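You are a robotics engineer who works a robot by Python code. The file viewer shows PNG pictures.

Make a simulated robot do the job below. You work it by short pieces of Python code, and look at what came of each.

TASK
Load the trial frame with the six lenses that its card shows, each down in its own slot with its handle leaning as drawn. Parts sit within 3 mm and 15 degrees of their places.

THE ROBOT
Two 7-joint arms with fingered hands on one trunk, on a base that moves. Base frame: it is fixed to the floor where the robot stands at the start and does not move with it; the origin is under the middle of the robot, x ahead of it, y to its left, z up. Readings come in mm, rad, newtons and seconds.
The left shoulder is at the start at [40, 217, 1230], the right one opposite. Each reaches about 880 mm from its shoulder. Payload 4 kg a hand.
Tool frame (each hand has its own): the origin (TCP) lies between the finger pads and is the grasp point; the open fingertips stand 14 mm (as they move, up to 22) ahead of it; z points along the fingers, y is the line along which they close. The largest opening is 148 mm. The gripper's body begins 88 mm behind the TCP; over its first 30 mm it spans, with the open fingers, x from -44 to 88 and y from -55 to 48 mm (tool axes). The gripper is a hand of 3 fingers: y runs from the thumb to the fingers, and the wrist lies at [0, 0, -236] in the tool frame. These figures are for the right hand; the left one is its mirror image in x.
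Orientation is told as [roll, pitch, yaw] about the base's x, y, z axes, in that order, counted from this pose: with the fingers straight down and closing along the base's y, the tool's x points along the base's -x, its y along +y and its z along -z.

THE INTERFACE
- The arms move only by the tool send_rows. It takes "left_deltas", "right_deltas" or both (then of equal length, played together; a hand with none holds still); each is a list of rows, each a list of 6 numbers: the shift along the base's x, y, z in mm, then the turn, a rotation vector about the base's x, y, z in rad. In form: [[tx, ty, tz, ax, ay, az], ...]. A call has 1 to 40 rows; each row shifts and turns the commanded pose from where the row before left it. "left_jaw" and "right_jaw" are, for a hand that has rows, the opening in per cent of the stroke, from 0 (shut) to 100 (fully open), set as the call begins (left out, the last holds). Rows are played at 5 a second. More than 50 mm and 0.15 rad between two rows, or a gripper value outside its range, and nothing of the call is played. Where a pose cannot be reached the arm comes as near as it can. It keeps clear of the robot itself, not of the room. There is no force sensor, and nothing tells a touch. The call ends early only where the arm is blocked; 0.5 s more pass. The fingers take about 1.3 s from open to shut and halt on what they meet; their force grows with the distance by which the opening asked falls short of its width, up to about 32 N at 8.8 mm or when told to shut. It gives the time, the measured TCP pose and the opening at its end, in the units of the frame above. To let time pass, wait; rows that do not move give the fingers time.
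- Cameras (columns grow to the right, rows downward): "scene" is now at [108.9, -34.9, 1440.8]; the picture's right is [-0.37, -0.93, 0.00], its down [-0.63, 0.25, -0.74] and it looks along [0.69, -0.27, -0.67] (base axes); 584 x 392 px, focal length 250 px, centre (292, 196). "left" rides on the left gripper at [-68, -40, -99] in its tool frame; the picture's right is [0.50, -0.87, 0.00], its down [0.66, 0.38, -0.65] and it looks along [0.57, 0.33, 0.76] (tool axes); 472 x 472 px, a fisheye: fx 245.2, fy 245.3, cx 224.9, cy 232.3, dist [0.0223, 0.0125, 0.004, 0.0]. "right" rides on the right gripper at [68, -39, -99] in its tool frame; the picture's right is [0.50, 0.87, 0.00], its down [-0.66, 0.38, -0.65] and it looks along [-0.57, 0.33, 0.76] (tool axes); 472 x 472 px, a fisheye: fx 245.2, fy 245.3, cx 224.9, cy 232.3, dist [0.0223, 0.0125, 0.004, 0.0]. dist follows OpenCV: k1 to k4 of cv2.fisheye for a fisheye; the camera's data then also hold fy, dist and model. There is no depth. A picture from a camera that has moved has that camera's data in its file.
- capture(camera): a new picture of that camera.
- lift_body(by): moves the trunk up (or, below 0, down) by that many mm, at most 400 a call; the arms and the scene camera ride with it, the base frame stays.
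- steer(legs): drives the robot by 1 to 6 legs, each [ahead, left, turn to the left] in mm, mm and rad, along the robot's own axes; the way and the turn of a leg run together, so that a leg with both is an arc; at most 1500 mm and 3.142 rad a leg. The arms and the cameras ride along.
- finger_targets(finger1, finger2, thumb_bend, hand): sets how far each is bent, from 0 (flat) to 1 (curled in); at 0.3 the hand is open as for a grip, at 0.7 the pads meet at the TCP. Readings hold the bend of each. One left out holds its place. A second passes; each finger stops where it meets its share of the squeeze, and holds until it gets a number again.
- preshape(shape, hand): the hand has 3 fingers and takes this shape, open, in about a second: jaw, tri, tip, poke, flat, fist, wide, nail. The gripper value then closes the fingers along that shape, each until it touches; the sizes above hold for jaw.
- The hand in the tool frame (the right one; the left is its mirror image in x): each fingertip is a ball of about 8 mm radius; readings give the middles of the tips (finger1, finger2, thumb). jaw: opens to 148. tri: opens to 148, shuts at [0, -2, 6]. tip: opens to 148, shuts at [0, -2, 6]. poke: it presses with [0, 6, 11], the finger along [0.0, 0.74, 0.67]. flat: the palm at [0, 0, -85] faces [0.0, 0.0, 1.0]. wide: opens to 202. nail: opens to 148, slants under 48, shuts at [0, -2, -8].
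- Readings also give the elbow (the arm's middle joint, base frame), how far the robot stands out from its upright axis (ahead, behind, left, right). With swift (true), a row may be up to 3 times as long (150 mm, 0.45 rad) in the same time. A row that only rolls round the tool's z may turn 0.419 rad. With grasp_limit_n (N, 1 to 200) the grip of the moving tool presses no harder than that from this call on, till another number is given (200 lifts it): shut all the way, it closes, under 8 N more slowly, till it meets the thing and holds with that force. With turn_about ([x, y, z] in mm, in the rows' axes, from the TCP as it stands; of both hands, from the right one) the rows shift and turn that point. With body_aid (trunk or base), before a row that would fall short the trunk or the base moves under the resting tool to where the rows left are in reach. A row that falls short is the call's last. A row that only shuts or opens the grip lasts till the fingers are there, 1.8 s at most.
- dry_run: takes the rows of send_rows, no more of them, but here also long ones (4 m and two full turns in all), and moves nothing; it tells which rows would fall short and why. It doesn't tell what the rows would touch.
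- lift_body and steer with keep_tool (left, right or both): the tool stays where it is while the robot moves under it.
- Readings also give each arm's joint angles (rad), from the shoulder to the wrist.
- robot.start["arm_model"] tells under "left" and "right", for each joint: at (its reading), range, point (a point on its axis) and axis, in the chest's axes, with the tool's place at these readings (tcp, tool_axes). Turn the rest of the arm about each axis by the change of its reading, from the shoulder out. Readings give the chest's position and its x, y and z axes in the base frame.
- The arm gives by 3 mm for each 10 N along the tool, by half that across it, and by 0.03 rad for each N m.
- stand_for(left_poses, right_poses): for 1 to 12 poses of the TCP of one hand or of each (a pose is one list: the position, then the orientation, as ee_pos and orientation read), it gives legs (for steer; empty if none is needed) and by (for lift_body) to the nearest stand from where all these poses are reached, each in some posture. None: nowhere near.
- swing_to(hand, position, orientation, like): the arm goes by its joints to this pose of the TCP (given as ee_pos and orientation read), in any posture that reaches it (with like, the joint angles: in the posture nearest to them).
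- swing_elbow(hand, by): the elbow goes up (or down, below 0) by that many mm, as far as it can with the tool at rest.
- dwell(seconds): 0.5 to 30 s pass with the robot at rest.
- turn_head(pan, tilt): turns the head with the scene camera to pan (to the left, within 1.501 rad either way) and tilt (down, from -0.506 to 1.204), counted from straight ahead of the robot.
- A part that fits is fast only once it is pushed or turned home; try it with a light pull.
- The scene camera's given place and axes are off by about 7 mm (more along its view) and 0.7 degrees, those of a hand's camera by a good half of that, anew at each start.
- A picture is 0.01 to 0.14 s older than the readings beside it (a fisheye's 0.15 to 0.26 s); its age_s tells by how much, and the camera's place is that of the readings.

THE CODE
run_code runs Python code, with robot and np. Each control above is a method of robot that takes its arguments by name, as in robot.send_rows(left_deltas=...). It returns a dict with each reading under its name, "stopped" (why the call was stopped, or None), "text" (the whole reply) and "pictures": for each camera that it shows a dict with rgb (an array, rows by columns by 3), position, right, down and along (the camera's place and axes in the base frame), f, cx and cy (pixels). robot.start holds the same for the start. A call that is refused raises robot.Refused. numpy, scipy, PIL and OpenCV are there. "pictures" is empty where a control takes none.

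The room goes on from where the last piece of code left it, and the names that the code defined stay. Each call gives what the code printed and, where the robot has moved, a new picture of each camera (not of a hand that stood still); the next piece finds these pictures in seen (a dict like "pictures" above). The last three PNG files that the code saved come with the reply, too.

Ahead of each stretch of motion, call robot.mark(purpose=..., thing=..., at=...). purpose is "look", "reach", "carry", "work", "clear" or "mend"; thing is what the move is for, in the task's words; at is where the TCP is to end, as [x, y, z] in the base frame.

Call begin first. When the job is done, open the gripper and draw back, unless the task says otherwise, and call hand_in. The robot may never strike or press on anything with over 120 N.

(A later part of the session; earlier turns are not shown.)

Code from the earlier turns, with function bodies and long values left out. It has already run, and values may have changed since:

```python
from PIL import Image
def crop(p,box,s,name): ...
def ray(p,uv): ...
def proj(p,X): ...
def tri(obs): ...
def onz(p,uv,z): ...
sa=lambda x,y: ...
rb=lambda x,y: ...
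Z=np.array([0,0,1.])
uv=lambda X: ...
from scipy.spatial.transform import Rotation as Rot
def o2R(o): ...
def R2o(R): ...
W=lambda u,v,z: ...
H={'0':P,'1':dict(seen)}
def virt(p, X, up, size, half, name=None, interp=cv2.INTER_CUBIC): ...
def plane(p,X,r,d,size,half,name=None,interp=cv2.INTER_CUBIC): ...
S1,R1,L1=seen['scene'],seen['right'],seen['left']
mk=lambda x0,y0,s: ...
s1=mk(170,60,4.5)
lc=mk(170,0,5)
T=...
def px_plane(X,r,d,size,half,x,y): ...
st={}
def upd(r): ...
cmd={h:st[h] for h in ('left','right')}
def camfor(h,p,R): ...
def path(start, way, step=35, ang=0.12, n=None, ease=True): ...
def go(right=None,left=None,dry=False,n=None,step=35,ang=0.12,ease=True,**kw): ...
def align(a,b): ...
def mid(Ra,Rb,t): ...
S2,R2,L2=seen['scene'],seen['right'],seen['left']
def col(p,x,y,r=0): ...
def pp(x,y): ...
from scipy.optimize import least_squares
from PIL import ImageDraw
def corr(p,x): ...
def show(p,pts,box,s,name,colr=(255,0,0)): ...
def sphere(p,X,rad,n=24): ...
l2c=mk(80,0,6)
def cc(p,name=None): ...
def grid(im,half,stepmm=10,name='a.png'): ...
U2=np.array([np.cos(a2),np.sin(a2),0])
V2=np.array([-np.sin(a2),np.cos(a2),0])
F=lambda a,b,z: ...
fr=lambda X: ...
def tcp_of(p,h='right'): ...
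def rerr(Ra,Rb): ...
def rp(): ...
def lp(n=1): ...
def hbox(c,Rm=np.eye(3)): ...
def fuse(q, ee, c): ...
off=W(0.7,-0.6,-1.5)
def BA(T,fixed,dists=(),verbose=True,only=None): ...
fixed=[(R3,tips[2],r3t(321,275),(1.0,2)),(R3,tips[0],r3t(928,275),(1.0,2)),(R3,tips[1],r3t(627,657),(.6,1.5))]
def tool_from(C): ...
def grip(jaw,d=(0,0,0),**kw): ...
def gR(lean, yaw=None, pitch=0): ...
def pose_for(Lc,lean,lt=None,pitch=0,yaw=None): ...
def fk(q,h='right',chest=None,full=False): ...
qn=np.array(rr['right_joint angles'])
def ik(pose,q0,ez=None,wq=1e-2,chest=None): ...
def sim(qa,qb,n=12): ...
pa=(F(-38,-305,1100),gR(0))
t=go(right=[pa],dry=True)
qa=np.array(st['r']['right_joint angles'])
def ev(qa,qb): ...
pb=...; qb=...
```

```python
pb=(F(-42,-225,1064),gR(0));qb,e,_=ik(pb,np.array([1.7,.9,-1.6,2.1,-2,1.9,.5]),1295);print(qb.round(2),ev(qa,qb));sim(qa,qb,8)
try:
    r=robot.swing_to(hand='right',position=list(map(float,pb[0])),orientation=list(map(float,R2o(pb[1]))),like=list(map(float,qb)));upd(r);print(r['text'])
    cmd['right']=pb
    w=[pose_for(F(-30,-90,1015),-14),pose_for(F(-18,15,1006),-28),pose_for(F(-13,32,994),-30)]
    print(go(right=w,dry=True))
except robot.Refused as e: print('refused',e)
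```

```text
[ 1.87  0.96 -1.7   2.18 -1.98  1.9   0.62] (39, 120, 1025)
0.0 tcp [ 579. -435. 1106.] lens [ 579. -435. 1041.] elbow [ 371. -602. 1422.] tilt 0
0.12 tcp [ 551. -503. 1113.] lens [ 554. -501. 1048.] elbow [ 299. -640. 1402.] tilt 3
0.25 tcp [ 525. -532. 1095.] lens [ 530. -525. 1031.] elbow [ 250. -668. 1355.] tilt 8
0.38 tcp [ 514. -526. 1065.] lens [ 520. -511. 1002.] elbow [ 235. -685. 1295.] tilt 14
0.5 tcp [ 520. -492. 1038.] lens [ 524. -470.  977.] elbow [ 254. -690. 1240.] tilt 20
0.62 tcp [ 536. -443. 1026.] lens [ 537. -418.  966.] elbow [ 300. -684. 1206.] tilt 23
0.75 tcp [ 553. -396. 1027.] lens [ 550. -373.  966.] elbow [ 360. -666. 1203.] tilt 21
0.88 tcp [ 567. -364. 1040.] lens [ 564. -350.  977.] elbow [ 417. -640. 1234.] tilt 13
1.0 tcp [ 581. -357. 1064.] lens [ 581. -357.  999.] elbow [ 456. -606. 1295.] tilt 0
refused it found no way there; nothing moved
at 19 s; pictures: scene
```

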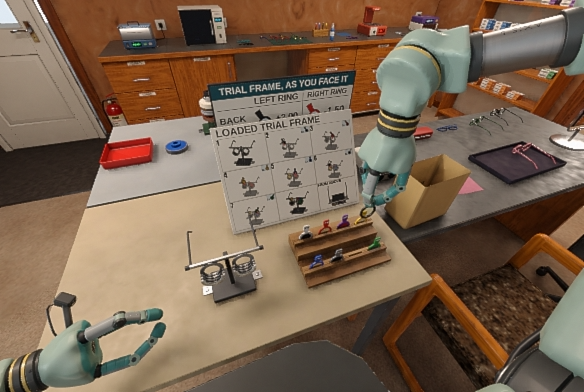

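```python
done=False
for b,z,ez in [(-225,1064,1230),(-260,1060,1260),(-260,1060,1200),(-300,1060,1280),(-300,1060,1230),(-300,1050,1180),(-350,1060,1260),(-350,1055,1200),(-225,1150,1330),(-300,1150,1330)]:
    pb=(F(-42,b,z),gR(0));qb,e,_=ik(pb,np.array([1.6,1.0,-1.5,2.1,-2,1.9,.5]),ez);print(b,z,ez,qb.round(2),ev(qa,qb),end=' ')
    try:
        r=robot.swing_to(hand='right',position=list(map(float,pb[0])),orientation=list(map(float,R2o(pb[1]))),like=list(map(float,qb)));upd(r);print(r['text'])
        cmd['right']=pb;done=True
        w=[pose_for(F(-30,-90,1015),-14),pose_for(F(-18,15,1006),-28),pose_for(F(-13,32,994),-30)]
        print(go(right=w,dry=True));break
    except robot.Refused as e: print('refused',e)
```

```text
-225 1064 1230 [ 1.53  0.94 -1.26  2.18 -2.25  2.28  0.45] (39, 129, 1025) refused it found no way there; nothing moved
-260 1060 1260 [ 1.71  1.05 -1.51  2.17 -2.11  2.07  0.45] (34, 132, 1026) refused it found no way there; nothing moved
-260 1060 1200 [ 1.37  1.   -1.06  2.17 -2.43  2.46  0.23] (33, 142, 1027) refused it found no way there; nothing moved
-300 1060 1280 [ 1.88  1.15 -1.73  2.13 -2.04  1.96  0.36] (34, 139, 1026) refused it found no way there; nothing moved
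-300 1060 1230 [ 1.52  1.14 -1.27  2.13 -2.26  2.26  0.22] (27, 144, 1033) refused it found no way there; nothing moved
-300 1050 1180 [ 1.22  1.07 -0.9   2.14 -2.55  2.56  0.02] (22, 153, 1028) refused it found no way there; nothing moved
-350 1060 1260 [ 1.79  1.26 -1.61  2.07 -2.13  2.08  0.14] (28, 120, 1032) t: 24.1
left_ee_pos: [550.4, 114.9, 964.7]
left_orientation: [-1.465, 0.012, 0.341]
left_finger_gap: 12.3
left_shape: jaw
left_bend: [0.67, 0.67, 0.67]
left_fingertips: [[-12.1, 7.3, 6.1], [11.7, 7.0, 5.7], [-0.2, -13.7, 5.9]]
left_joint angles: [0.279, 1.047, -0.756, 2.007, -0.841, 0.764, -1.841]
left_elbow: [226.2, 462.8, 1049.9]
right_ee_pos: [656.5, -367.7, 1060.1]
right_orientation: [-0.003, 0.003, 1.721]
right_finger_gap: 5.6
right_shape: jaw
right_bend: [0.71, 0.71, 0.68]
right_fingertips: [[6.3, 4.2, 4.2], [-5.7, 3.6, 4.6], [-0.7, -10.2, 5.3]]
right_joint angles: [1.724, 1.262, -1.525, 2.091, -2.168, 2.117, 0.143]
right_elbow: [485.7, -584.2, 1251.3]
trunk travel left (down, up): [-400.0, 106.0]
robot x, y, heading: [205.4, -71.3, 0.179]
stands out: [447.0, 276.0, 602.0, 624.0]
chest position: [210.6, -73.0, 1232.1]
chest axes: [[0.9834, 0.1813, -0.0031], [-0.1813, 0.9834, 0.0003], [0.0031, 0.0003, 1.0]]
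head pan, tilt: [-0.377, 0.735]
every row is in reach
right fingertips at the last pose, as now bent (base frame): [[618.0, 28.0, 1032.0], [616.0, 38.0, 1026.0], [631.0, 35.0, 1028.0]]
at 24 s; pictures: scene, right
```

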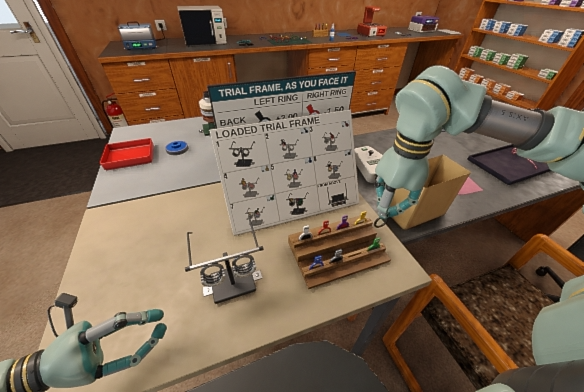

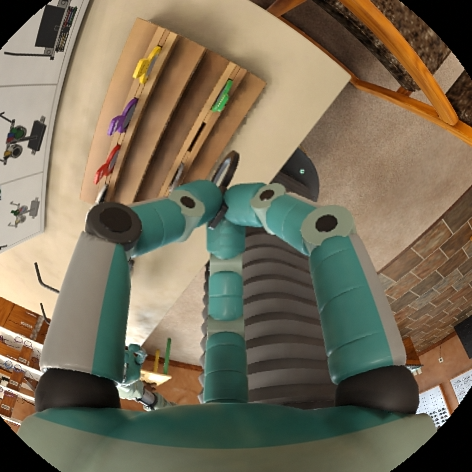

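```python
w=[pose_for(F(-30,-90,1015),-14),pose_for(F(-18,15,1006),-28),pose_for(F(-13,32,994),-30)]
r=go(right=w,step=36)
print(r['right_fingertips'],r['right_joint angles'],r['right_elbow'])
R7=rp();L7=lp(4);crop(R7,(130,60,330,280),6,'a.png')
grid(plane(cc(L7),F(-15,32,990),-U2,-Z,(1000,1250),40),40,10,'b.png')
print(fr(tcp_of(R7)[0]),fr(st['right'][0]),fr(cmd['right'][0]-off),fr(cc(L7)['position']),fr(cc(L2)['position']))
```

```text
right n 16 at [ 617.3  -77.8 1032.4] err [0.4 0.3 0.1] rot err deg [ 0.08 -0.25 -0.15] gap 5.6
[[6.3, 4.2, 4.2], [-5.7, 3.6, 4.6], [-0.7, -10.2, 5.3]] [1.784, -0.176, -1.813, 1.421, -2.197, 2.349, 0.698] [613.7, -125.8, 1295.2]
[ -12.9   54.8 1033.2] [ -13.9   54.7 1032.4] [ -15.    55.  1033.8] [ -19.9  254.6 1012.8] [ -19.   252.3 1011.9]
at 29 s; pictures: scene, right, a.png, b.png
```

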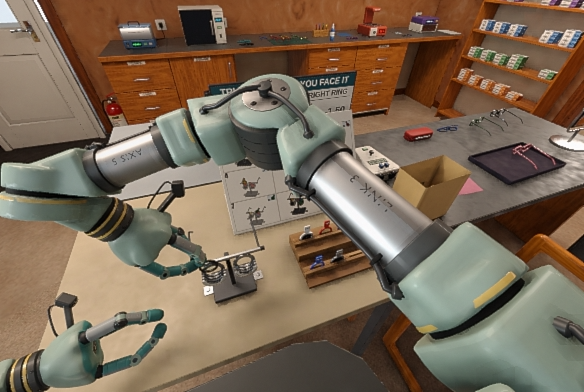

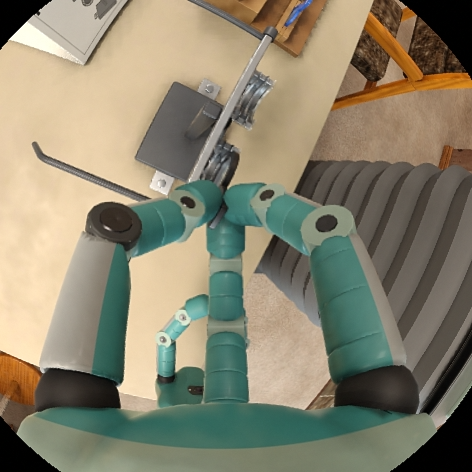

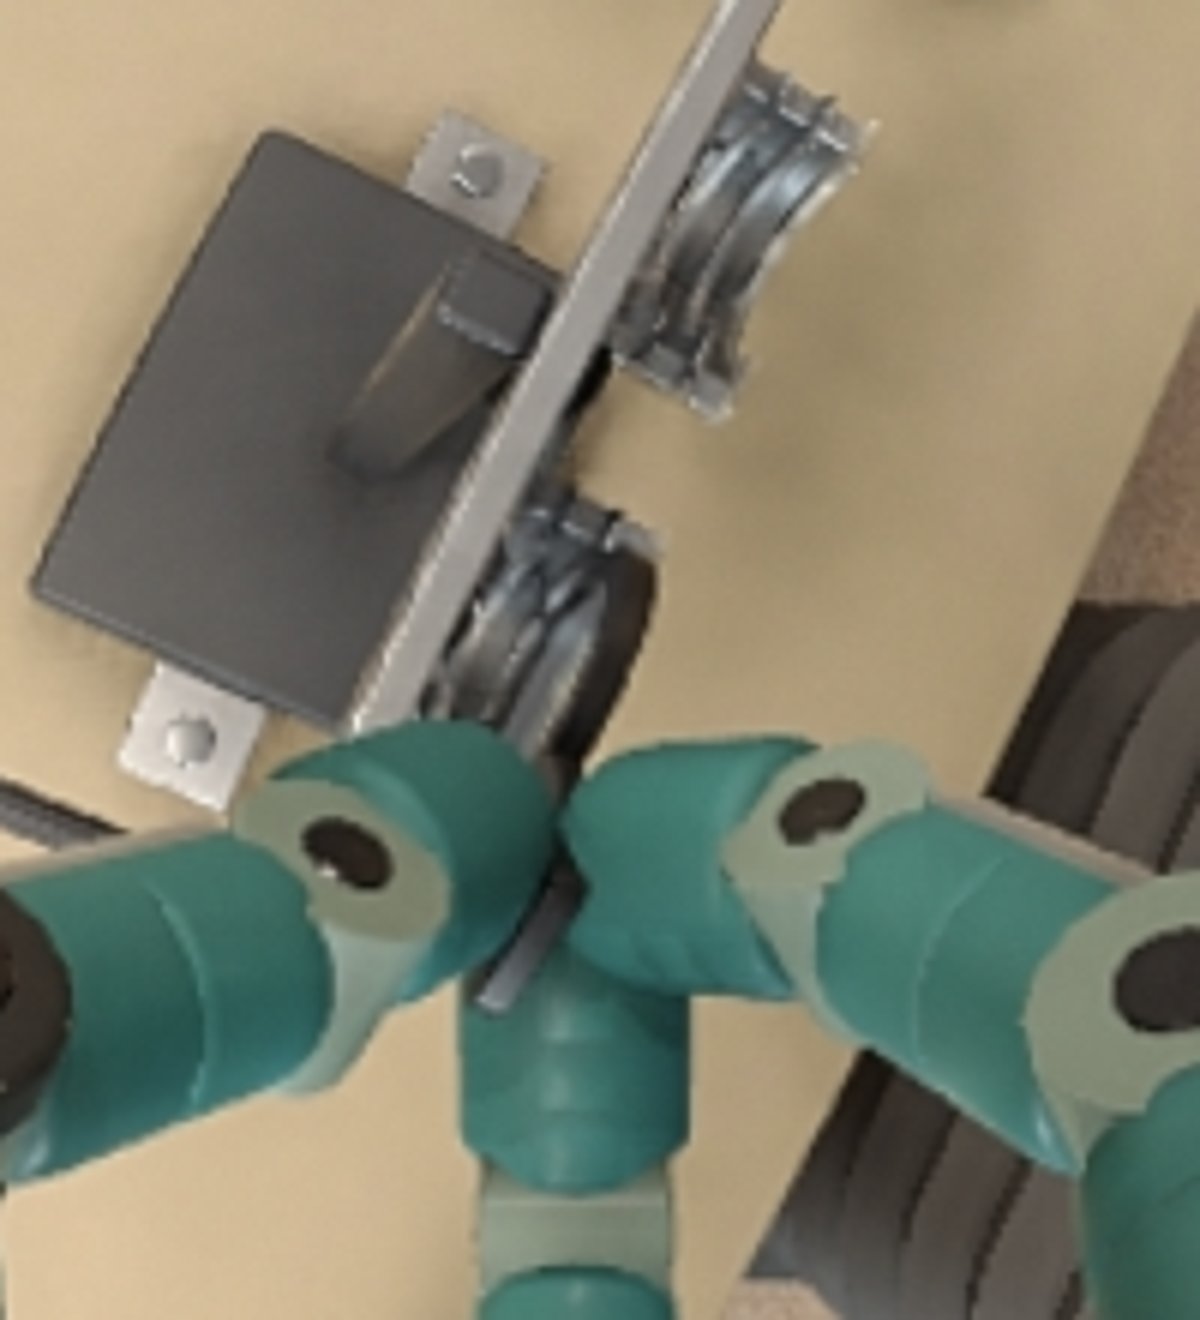

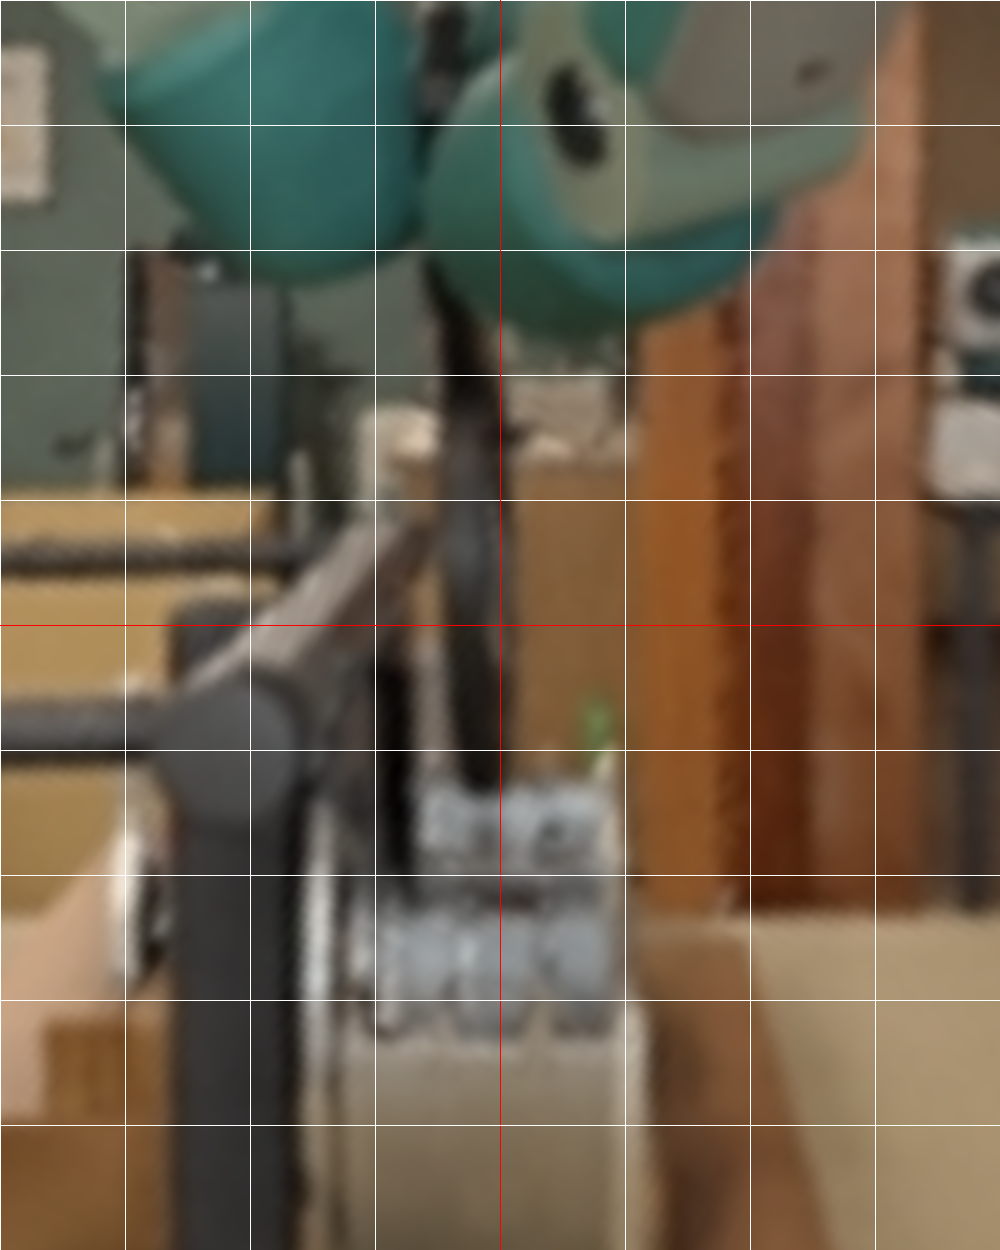

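```python
H['7']=dict(seen)
def fusepic(q):
    q['raw']=q['position'].copy();q['position']=q['position']+fuse(q,st['right'][0],cmd['right'][0]-off);return q
fusepic(R7)
r7=mk(130,60,6)
T['screwR'].append((R7,r7(477,170)));T['screwL'].append((R7,r7(190,742)));T['baseBR'].append((R7,r7(272,133)));T['baseBL'].append((R7,r7(36,590)))
T['screwL'].append((L7,l2c(158,808)));T['barLend'].append((L7,l2c(878,447)))
crop(R7,(220,0,340,140),8,'a.png');crop(L7,(80,0,290,180),6,'b.png');crop(R7,(0,0,200,220),5,'c.png')
```

```text
at 29 s; pictures: a.png, b.png, c.png
```

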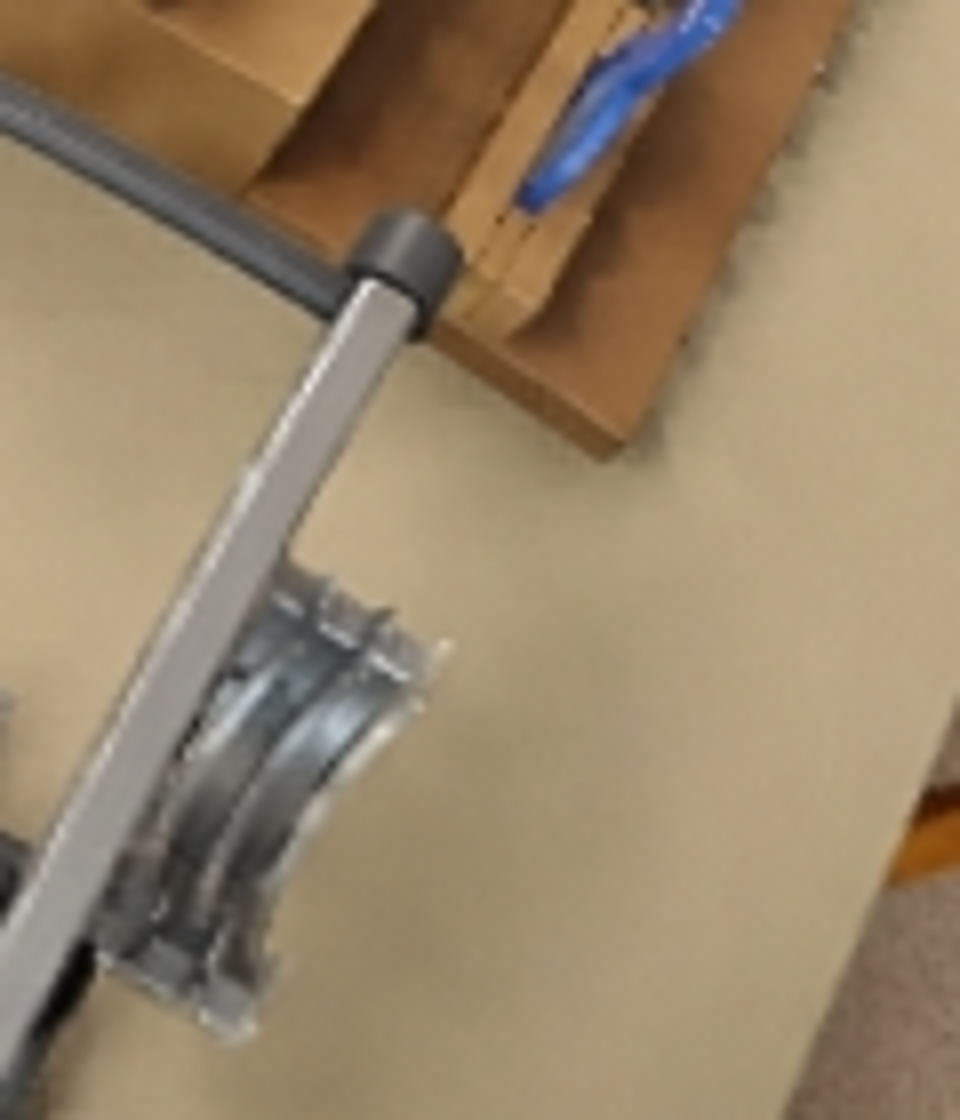

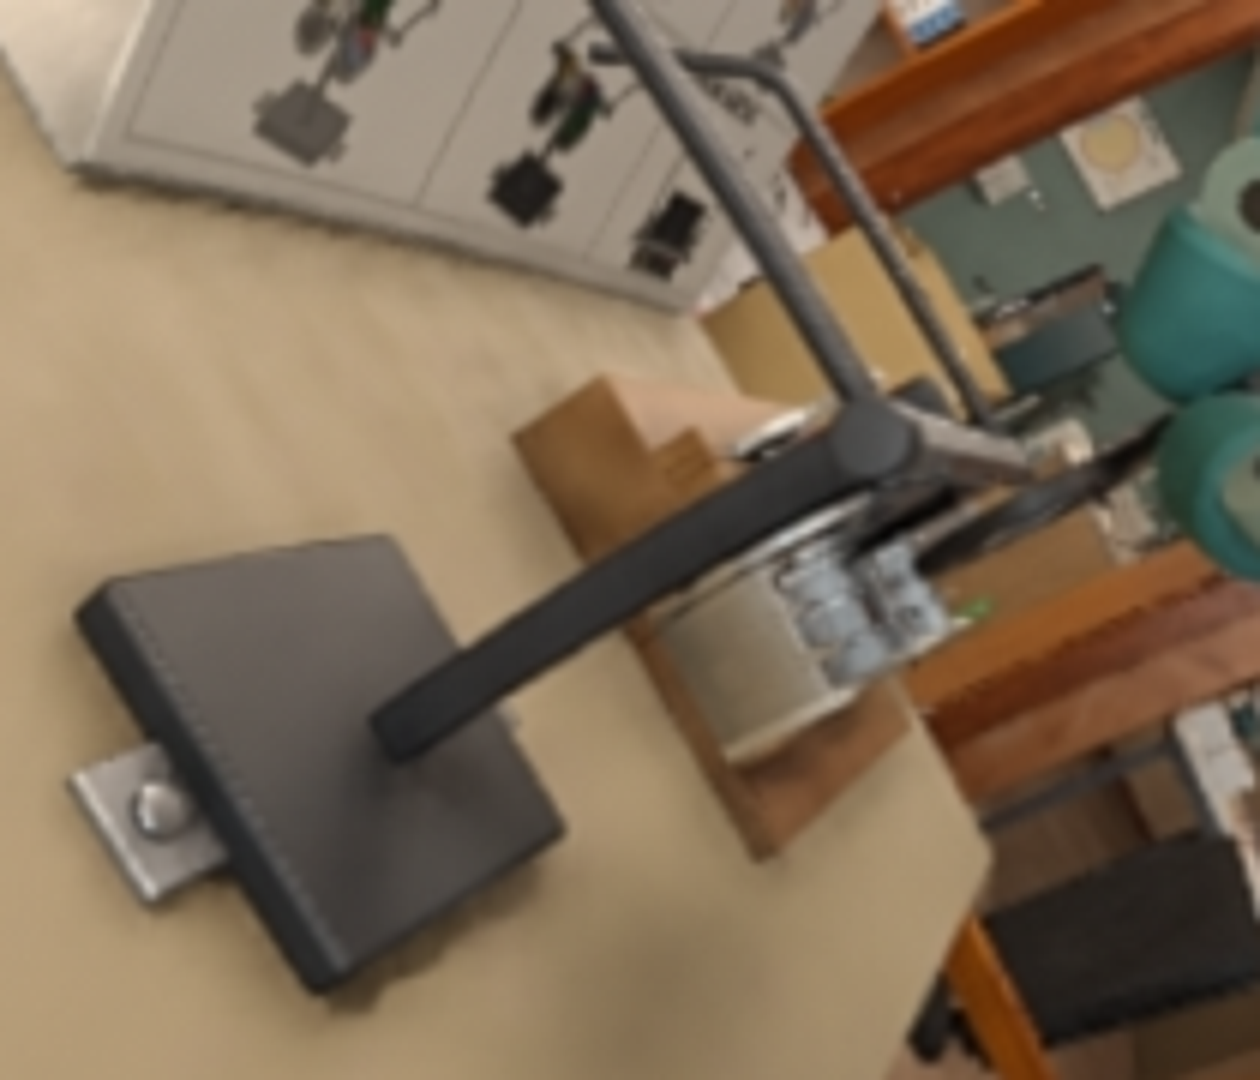

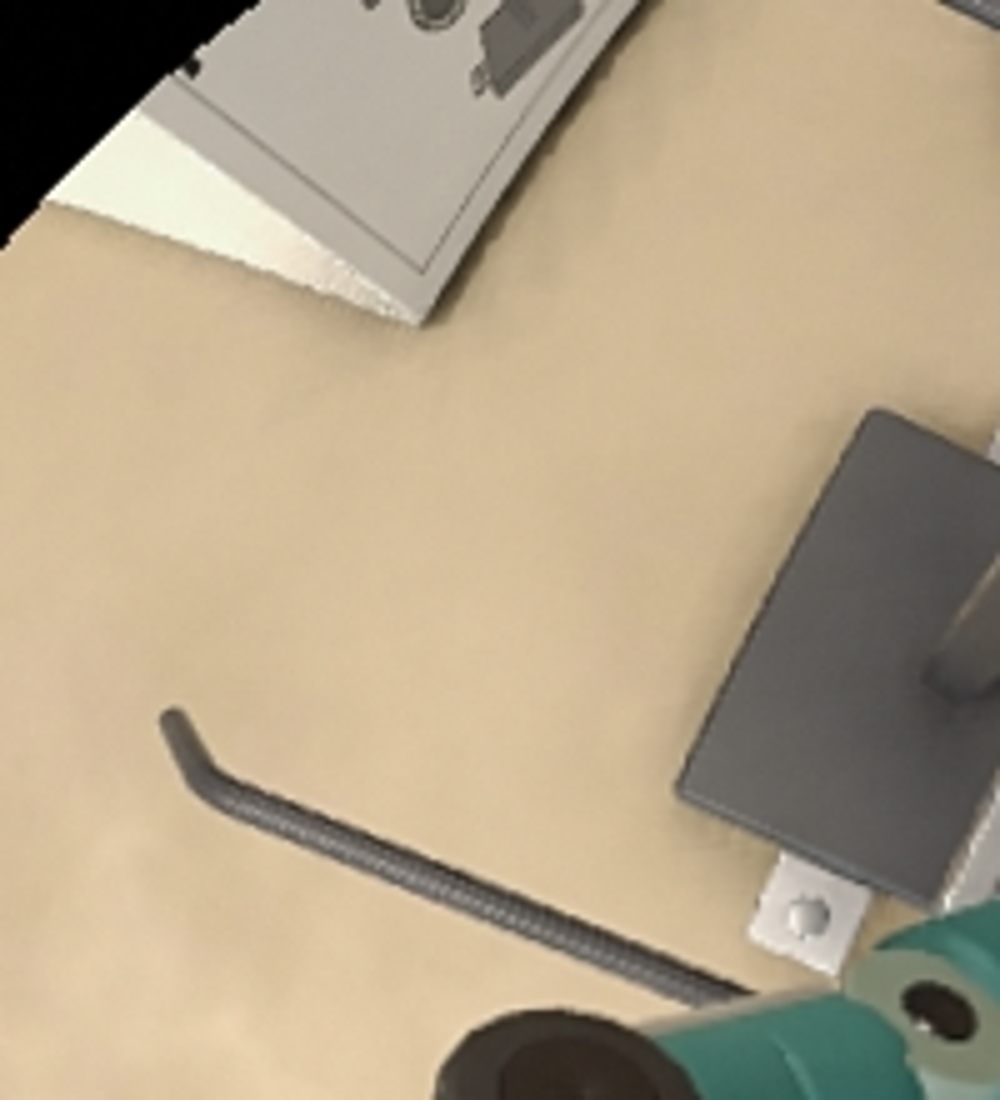

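```python
T['screwL']=[o for o in T['screwL'] if o[0] is not L7];T['barLend']=[o for o in T['barLend'] if o[0] is not L7]
r7a=mk(220,0,8);r7c=mk(0,0,5)
T['barR'].append((R7,r7a(402,272)));T['rackFLtop'].append((R7,r7a(628,442)));T['rackFL'].append((R7,r7a(606,461)))
T['sheetBL']=[(R7,r7c(420,322)),(L2,l2c(78,166)),(L1,lc(285,18)),(S1,s1(286,786))];T['tipL'].append((R7,r7c(172,716)))
T['cRR']=[(R7,r7a(447,644)),(L2,l2c(968,622))]
T['cLR']=[(R7,r7(660,545)),(L2,l2c(912,660))]
fixed2=fixed
mount,XX,CC=BA(T,fixed,only=['barL','barR','screwL','screwR','baseBL','baseBR','baseFL','baseFR','cRR','cLR','sheetBL','red','black','yellow','blue','white','green'])
O=(XX['barL']+XX['barR'])/2;O[2]=0
print({k:fr(XX[k]) for k in ['barL','barR','barLend','baseBL','baseBR','baseFL','baseFR','screwL','screwR','cRR','cLR']})
C7=CC[id(R7)];CL0=CC[id(L2)];pt,Rt=tool_from(C7);print('tcp',fr(pt),fr(cmd['right'][0]),rerr(Rt,gR(-30)),fr(CL0['position']))
grid(plane(C7,F(-12,0,963),-V2,-U2,(1600,600),80),80,10,'a.png')
def lcam(q):
    c=dict(CL0);c['rgb']=q['rgb'];return c
grid(plane(lcam(L7),F(-15,32,990),-U2,-Z,(1000,1250),40),40,10,'b.png')
```

```text
scene [ 2.3 -1.4  3.3] [-0.08  0.55 -0.67]
right [0.1 2.2 6.7] [-0.27  0.24  0.1 ]
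left [-0.2  0.4 -5.1] [-0.42 -0.38 -0.01]
barL [632.7 -56.2 987.5] [0.3, 0.1, 0.2, 0.2]
barR [ 627.9 -211.9  988.1] [1.3, 0.3, 0.3, 0.2, 0.1]
screwL [647.5 -72.6 863.2] [1.4, 0.2, 0.8, 0.8, 0.3]
screwR [ 643.4 -198.1  861.2] [0.9, 0.5, 0.2, 0.1, 0.5]
baseBL [685.5 -87.7 867. ] [0.4, 0.2, 0.3]
baseBR [ 682.4 -184.8  868. ] [0.2, 0.4, 0.5, 0.3]
baseFL [608.1 -84.  866. ] [0.7, 0.7, 0.9]
baseFR [ 606.1 -182.6  868.3] [0.1, 0.3, 0.2]
cRR [ 602.9 -191.8  965.6] [0.2, 0.3]
cLR [ 605.1 -123.5  965.1] [0.1, 0.1]
sheetBL [ 792.1 -167.9  861.2] [0.7, 0.7, 0.4, 0.4]
red [ 673.9 -397.7  955.5] [0.7, 0.1, 0.3, 0.3, 0.1]
black [ 593.4 -451.9  931.4] [0.1, 0.1, 0.7, 0.3, 0.2, 0.1]
yellow [ 666.2 -509.6  956.5] [0.4, 0.5, 0.5, 0.4, 1.0]
blue [ 596.9 -339.9  929.8] [0.8, 0.4, 0.8, 0.9, 0.4]
white [ 676.3 -342.4  956.4] [0.5, 0.4, 0.4, 0.4]
green [ 592. -507.  933.] [0.5, 0.3, 0.2, 0.5, 0.3]
{'barL': array([2.000e-01, 7.790e+01, 9.875e+02]), 'barR': array([-2.000e-01, -7.790e+01,  9.881e+02]), 'barLend': array([-2.000e-01,  8.200e+01,  9.878e+02]), 'baseBL': array([ 53.9,  47.9, 867. ]), 'baseBR': array([ 53.5, -49.3, 868. ]), 'baseFL': array([-23.6,  49.4, 866. ]), 'baseFR': array([-22.8, -49.2, 868.3]), 'screwL': array([ 15.5,  61.9, 863.2]), 'screwR': array([ 14.9, -63.6, 861.2]), 'cRR': array([-25.7, -58.4, 965.6]), 'cLR': array([-25.5,   9.9, 965.1])}
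tcp [ -15.3   56.6 1032.9] [ -15.    55.6 1032.3] [ 0.1  -0.03 -0.19] [ -19.3  252.9 1013.9]
at 29 s; pictures: a.png, b.png
```

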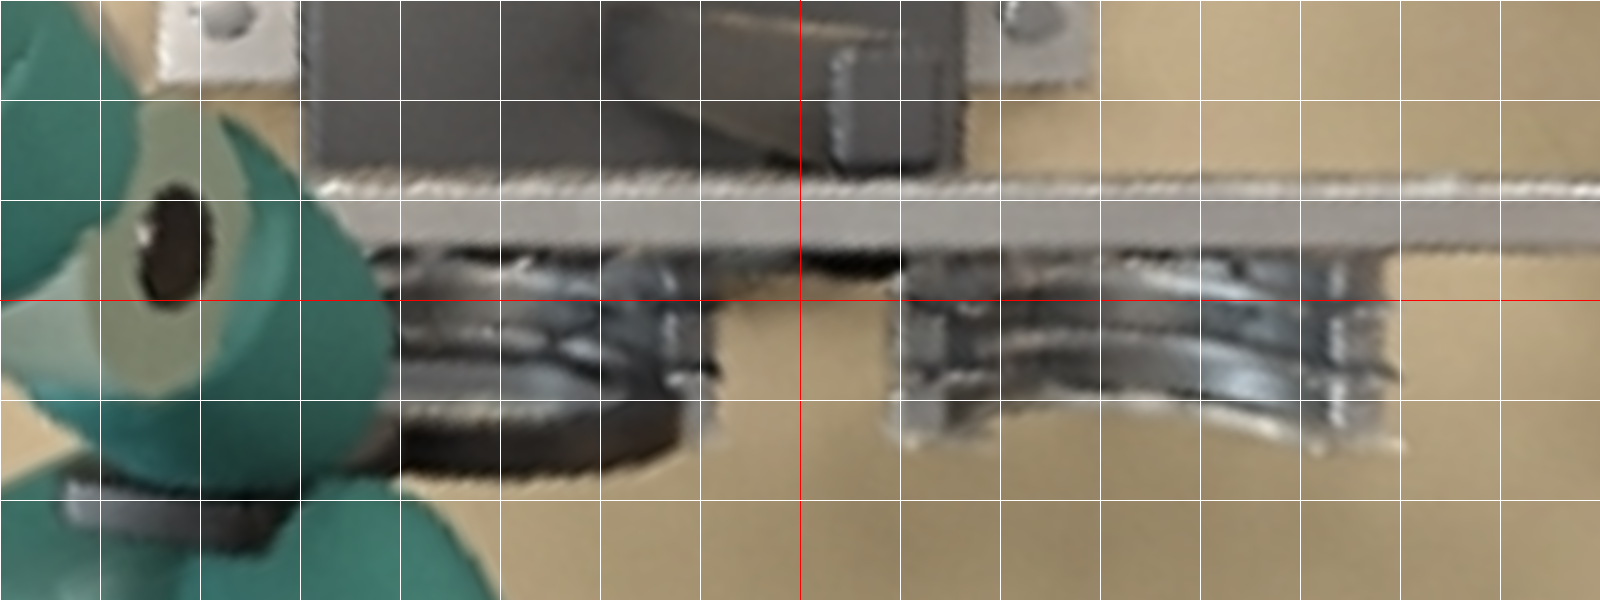

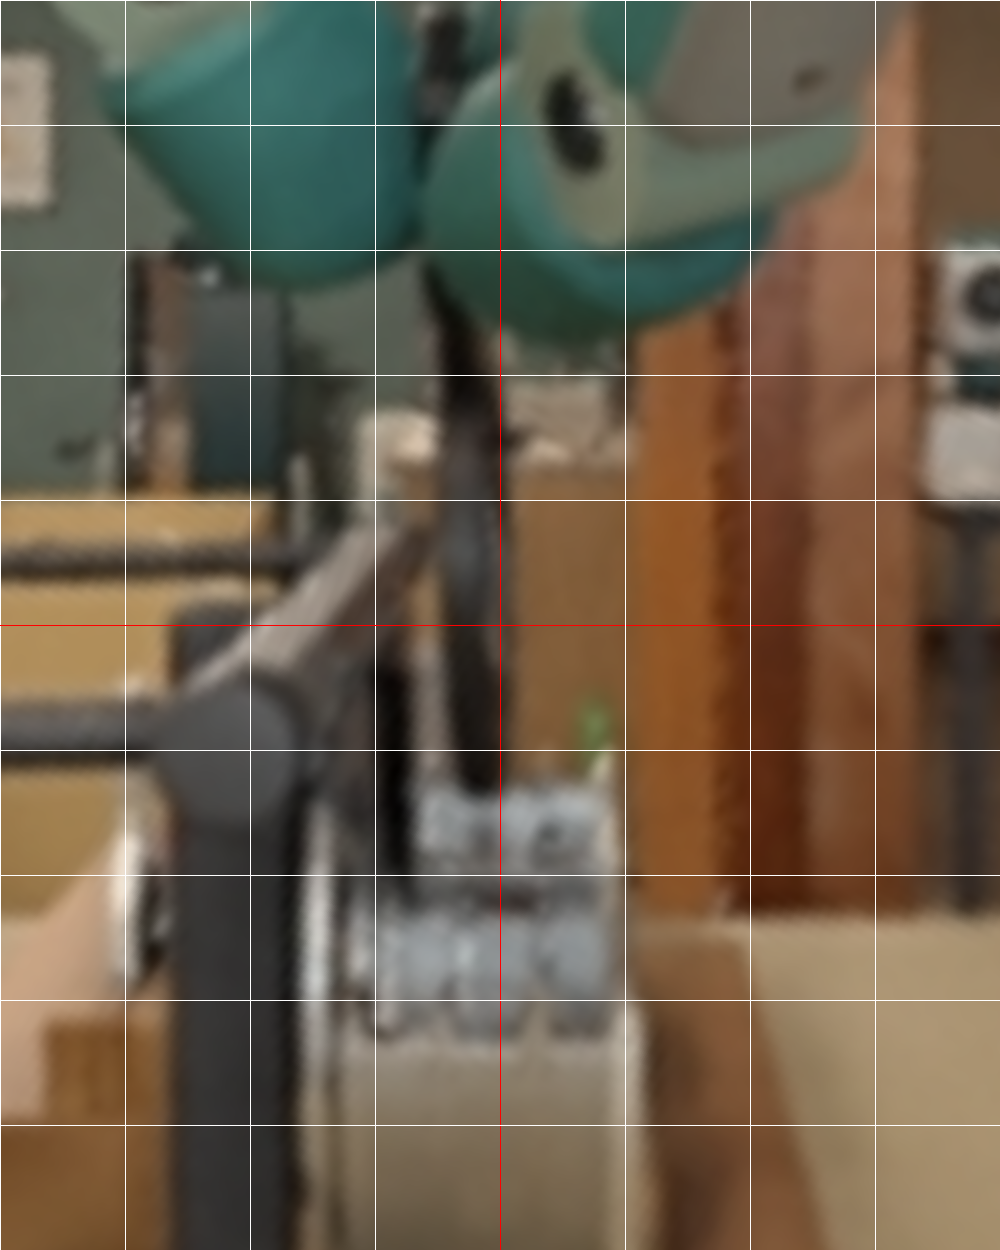

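```python
from scipy.spatial import ConvexHull
TH=3.6;HT=45.5
def lensR(lean,pitch,yaw):  # columns: normal (away), side (left), up (handle)
    B=np.array([U2,V2,Z]).T
    return Rot.from_rotvec(Z*np.radians(yaw)).as_matrix()@Rot.from_rotvec(V2*np.radians(pitch)).as_matrix()@Rot.from_rotvec(U2*np.radians(lean)).as_matrix()@B
tt=np.linspace(0,2*np.pi,72,endpoint=False)
RIM=np.array([[s*TH/2,19*np.cos(t),19*np.sin(t)] for s in(-1,1) for t in tt])
HO=[(5.5,18.2),(8,28),(8,HT-1.5),(7.5,HT-.4),(6.5,HT),(-6.5,HT),(-7.5,HT-.4),(-8,HT-1.5),(-8,28),(-5.5,18.2)]
def draw_lens(d,f,c,Rm,colr):
    for s in(-1,1):
        pts=f(c+RIM[(s>0)*72:(s>0)*72+72]@Rm.T);d.line([tuple(q) for q in np.r_[pts,pts[:1]]],fill=colr,width=1)
        pts=f(c+np.array([[s*TH/2,y,z] for y,z in HO])@Rm.T);d.line([tuple(q) for q in pts],fill=colr,width=1)
def ov(cam,lenses,box,s,name=None,gain=1.0):
    im=Image.fromarray(np.clip(255*(cam['rgb']/255.)**(1/gain),0,255).astype(np.uint8)).crop(box);im=im.resize((im.width*s,im.height*s),Image.BICUBIC);d=ImageDraw.Draw(im)
    for c,Rm,colr in lenses: draw_lens(d,lambda X:(proj(cam,X)+.5-np.array(box[:2]))*s,c,Rm,colr)
    if name: im.save(name)
    return im
def side(cam,lenses,b=33,zc=990,name=None,half=30,size=(720,1200),gain=1.0,marks=True):
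    X=F(-15,b,zc);im=plane(cam,X,-U2,-Z,size,half);im=Image.fromarray(np.clip(255*(im/255.)**(1/gain),0,255).astype(np.uint8));d=ImageDraw.Draw(im);s=size[0]/2/half;o=cam['position']
    def f(Q):
        Q=np.atleast_2d(Q);k=((X-o)@V2)/((Q-o)@V2);Y=o+(Q-o)*k[:,None]-X;return np.c_[size[0]/2-Y@U2*s,size[1]/2-Y@Z*s]
    for c,Rm,colr in lenses: draw_lens(d,f,c,Rm,colr)
    if marks:
        for a_ in SL:
            for bb in(b+22,b-22):
                q=f(F(a_,bb,962))[0];d.ellipse([q[0]-2,q[1]-2,q[0]+2,q[1]+2],fill=(255,0,0))
    if name: im.save(name)
    return im
def hcat(ims,name):
    W_=sum(i.width for i in ims);H_=max(i.height for i in ims);o=Image.new('RGB',(W_,H_));x=0
    for i in ims:o.paste(i,(x,0));x+=i.width
    o.save(name)
SL=[-8.0,-14.7,-21.3]
c=F(-13.3,34,995.5);Rm=lensR(-30,2,0)
hcat([ov(C7,[],(195,135,265,240),10,gain=1.6),ov(C7,[(c,Rm,(255,255,0))],(195,135,265,240),10,gain=1.6)],'a.png')
hcat([side(lcam(L7),[],zc=1000,gain=1.5),side(lcam(L7),[(c,Rm,(255,255,0))],zc=1000,gain=1.5)],'b.png')
```

```text
at 29 s; pictures: a.png, b.png
```

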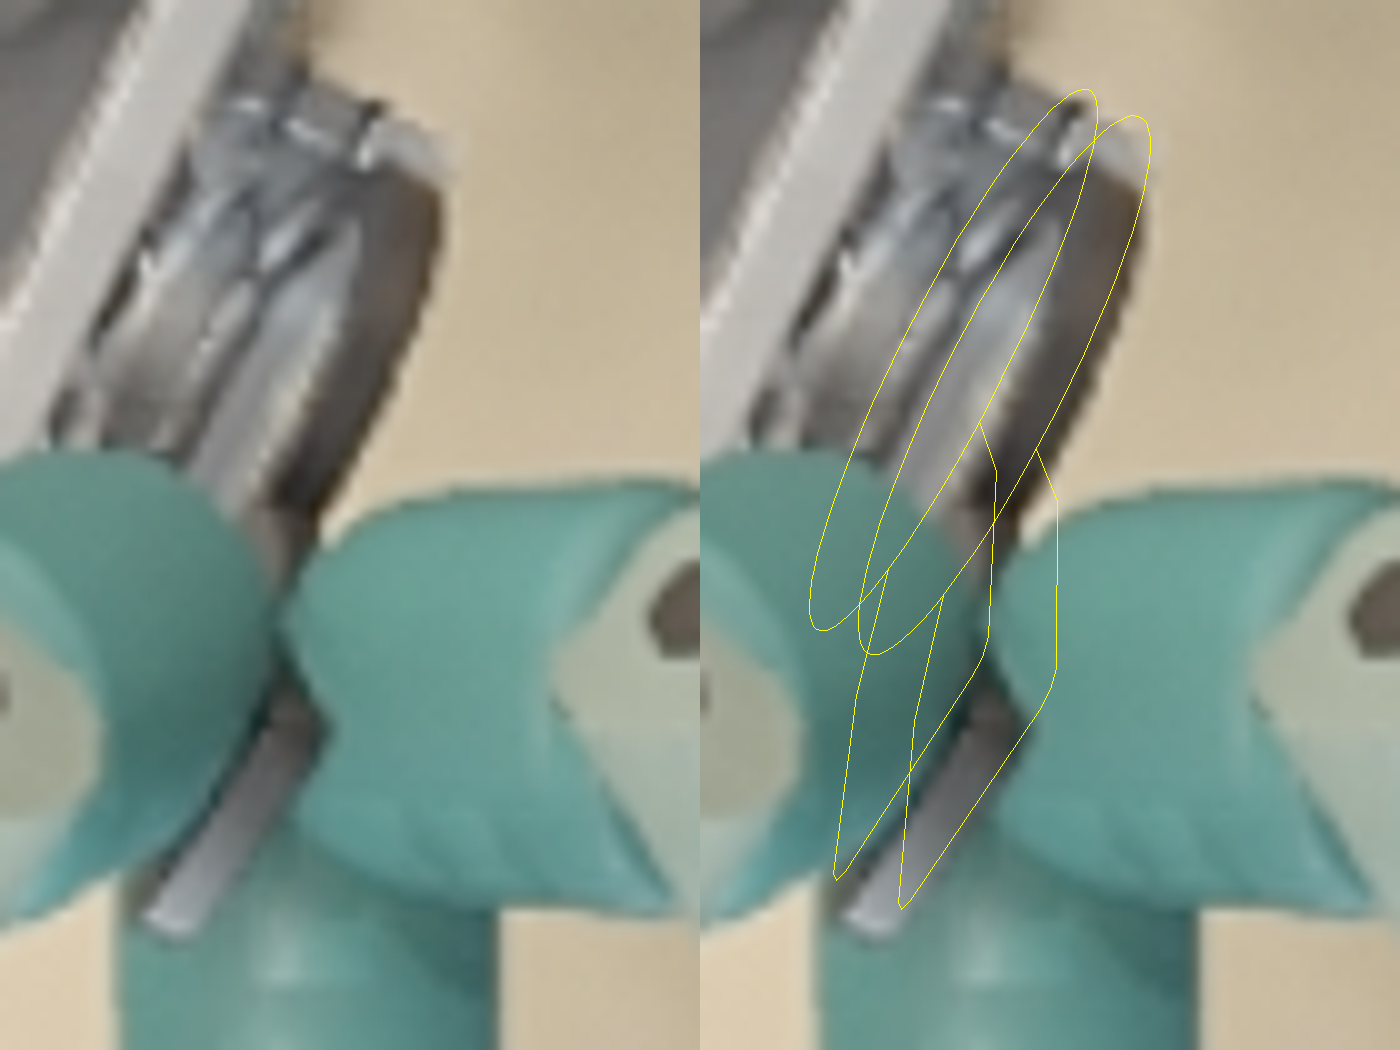

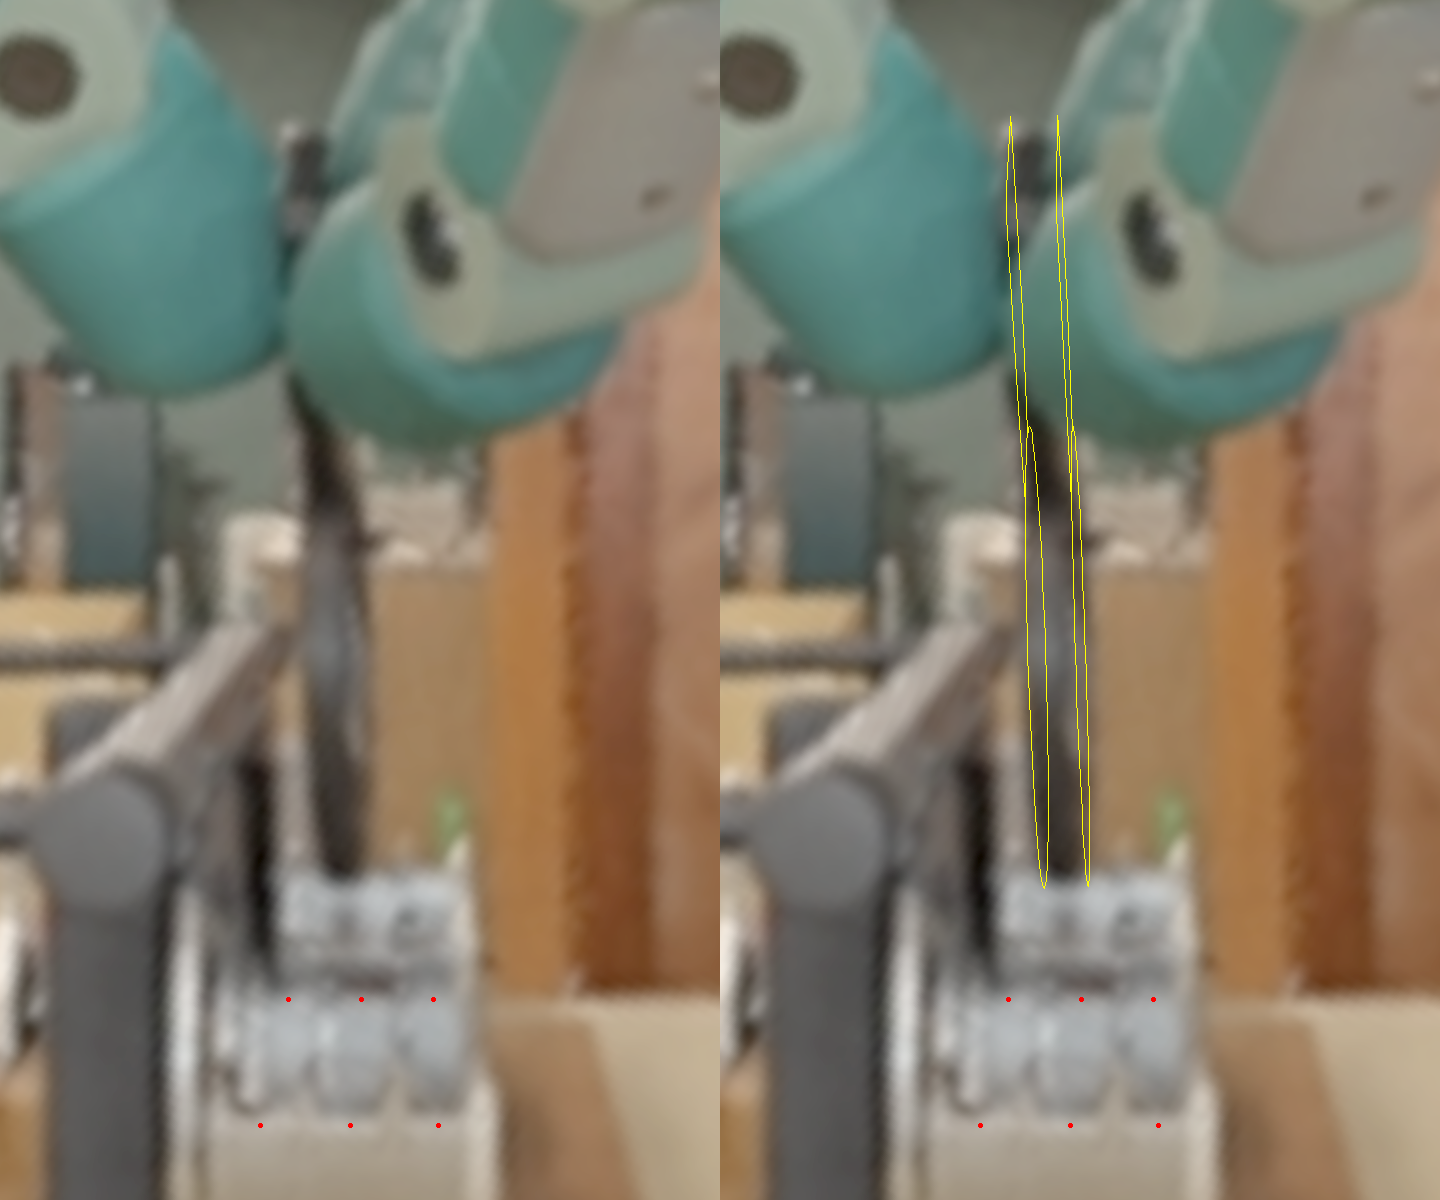

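```python
TH=3.1
RIM=np.array([[s*TH/2,19*np.cos(t),19*np.sin(t)] for s in(-1,1) for t in tt])
def sidepx(cam,x,y,b=33,zc=1000,half=30,size=(720,1200)): return proj(cam,px_plane(F(-15,b,zc),-U2,-Z,size,half,x,y))[0]
def hull_d(pts,q):
    h=ConvexHull(pts);return (np.atleast_2d(q)@h.equations[:,:2].T+h.equations[:,2]).max(1)
def fit_lens(x0,sil,pts,sig=(5,5,5,6,6,6)):
    x0=np.array(x0,float)
    def f(x):
        c=F(*x[:3]);Rm=lensR(*x[3:]);out=[(x-x0)/np.array(sig)]
        for cam,q in sil: out.append(hull_d(proj(cam,c+RIM@Rm.T),np.array(q))/.5)
        for cam,l,q in pts: out.append((proj(cam,c+Rm@np.array(l))[0]-q)/.7)
        return np.concatenate(out)
    s=least_squares(f,x0,loss='soft_l1',diff_step=None,x_scale=1.0)
    cov=np.linalg.inv(s.jac.T@s.jac);print('lens a,b,z,lean,pitch,yaw',s.x.round(1),'sd',np.sqrt(np.diag(cov)).round(1),'res',s.fun[6:].round(1));return s.x
g=mk(195,135,10);cl=lcam(L7)
x=fit_lens([-13,36,995.5,-30,2,0],[(C7,[g(*q) for q in[(441,225),(428,290),(398,370),(358,450),(415,180)]]),(cl,[sidepx(cl,*q) for q in[(300,560),(300,650),(307,780),(322,865),(365,540),(372,650),(370,790),(360,865),(342,882)]])],
 [(C7,(0,7.6,HT-.4),g(168,926)),(C7,(0,-7.6,HT-.4),g(305,722)),(cl,(0,7.6,HT-.4),sidepx(cl,298,212))])
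c=F(*x[:3]);Rm=lensR(*x[3:])
print('in tool',(Rt.T@(c-pt)).round(1),(Rt.T@(c+Rm[:,2]*HT-pt)).round(1))
hcat([ov(C7,[(c,Rm,(255,255,0))],(195,135,265,240),10,gain=1.6),side(cl,[(c,Rm,(255,255,0))],zc=1000,gain=1.5)],'b.png')
```

```text
lens a,b,z,lean,pitch,yaw [-1.360e+01  3.750e+01  9.962e+02 -2.800e+01  3.000e-01 -2.500e+00] sd [0.2 0.9 0.5 1.3 0.6 0.6] res [-0.   0.6  1.   0.9 -2.8  0.9  0.5 -0.3 -1.7 -1.4 -0.4 -0.2 -1.  -0.7
 -1.4  2.7  2.7  0.   6.1 -0.5]
in tool [-1.7 -1.8 41.3] [-0.1 -2.9 -4.2]
at 29 s; pictures: b.png
```

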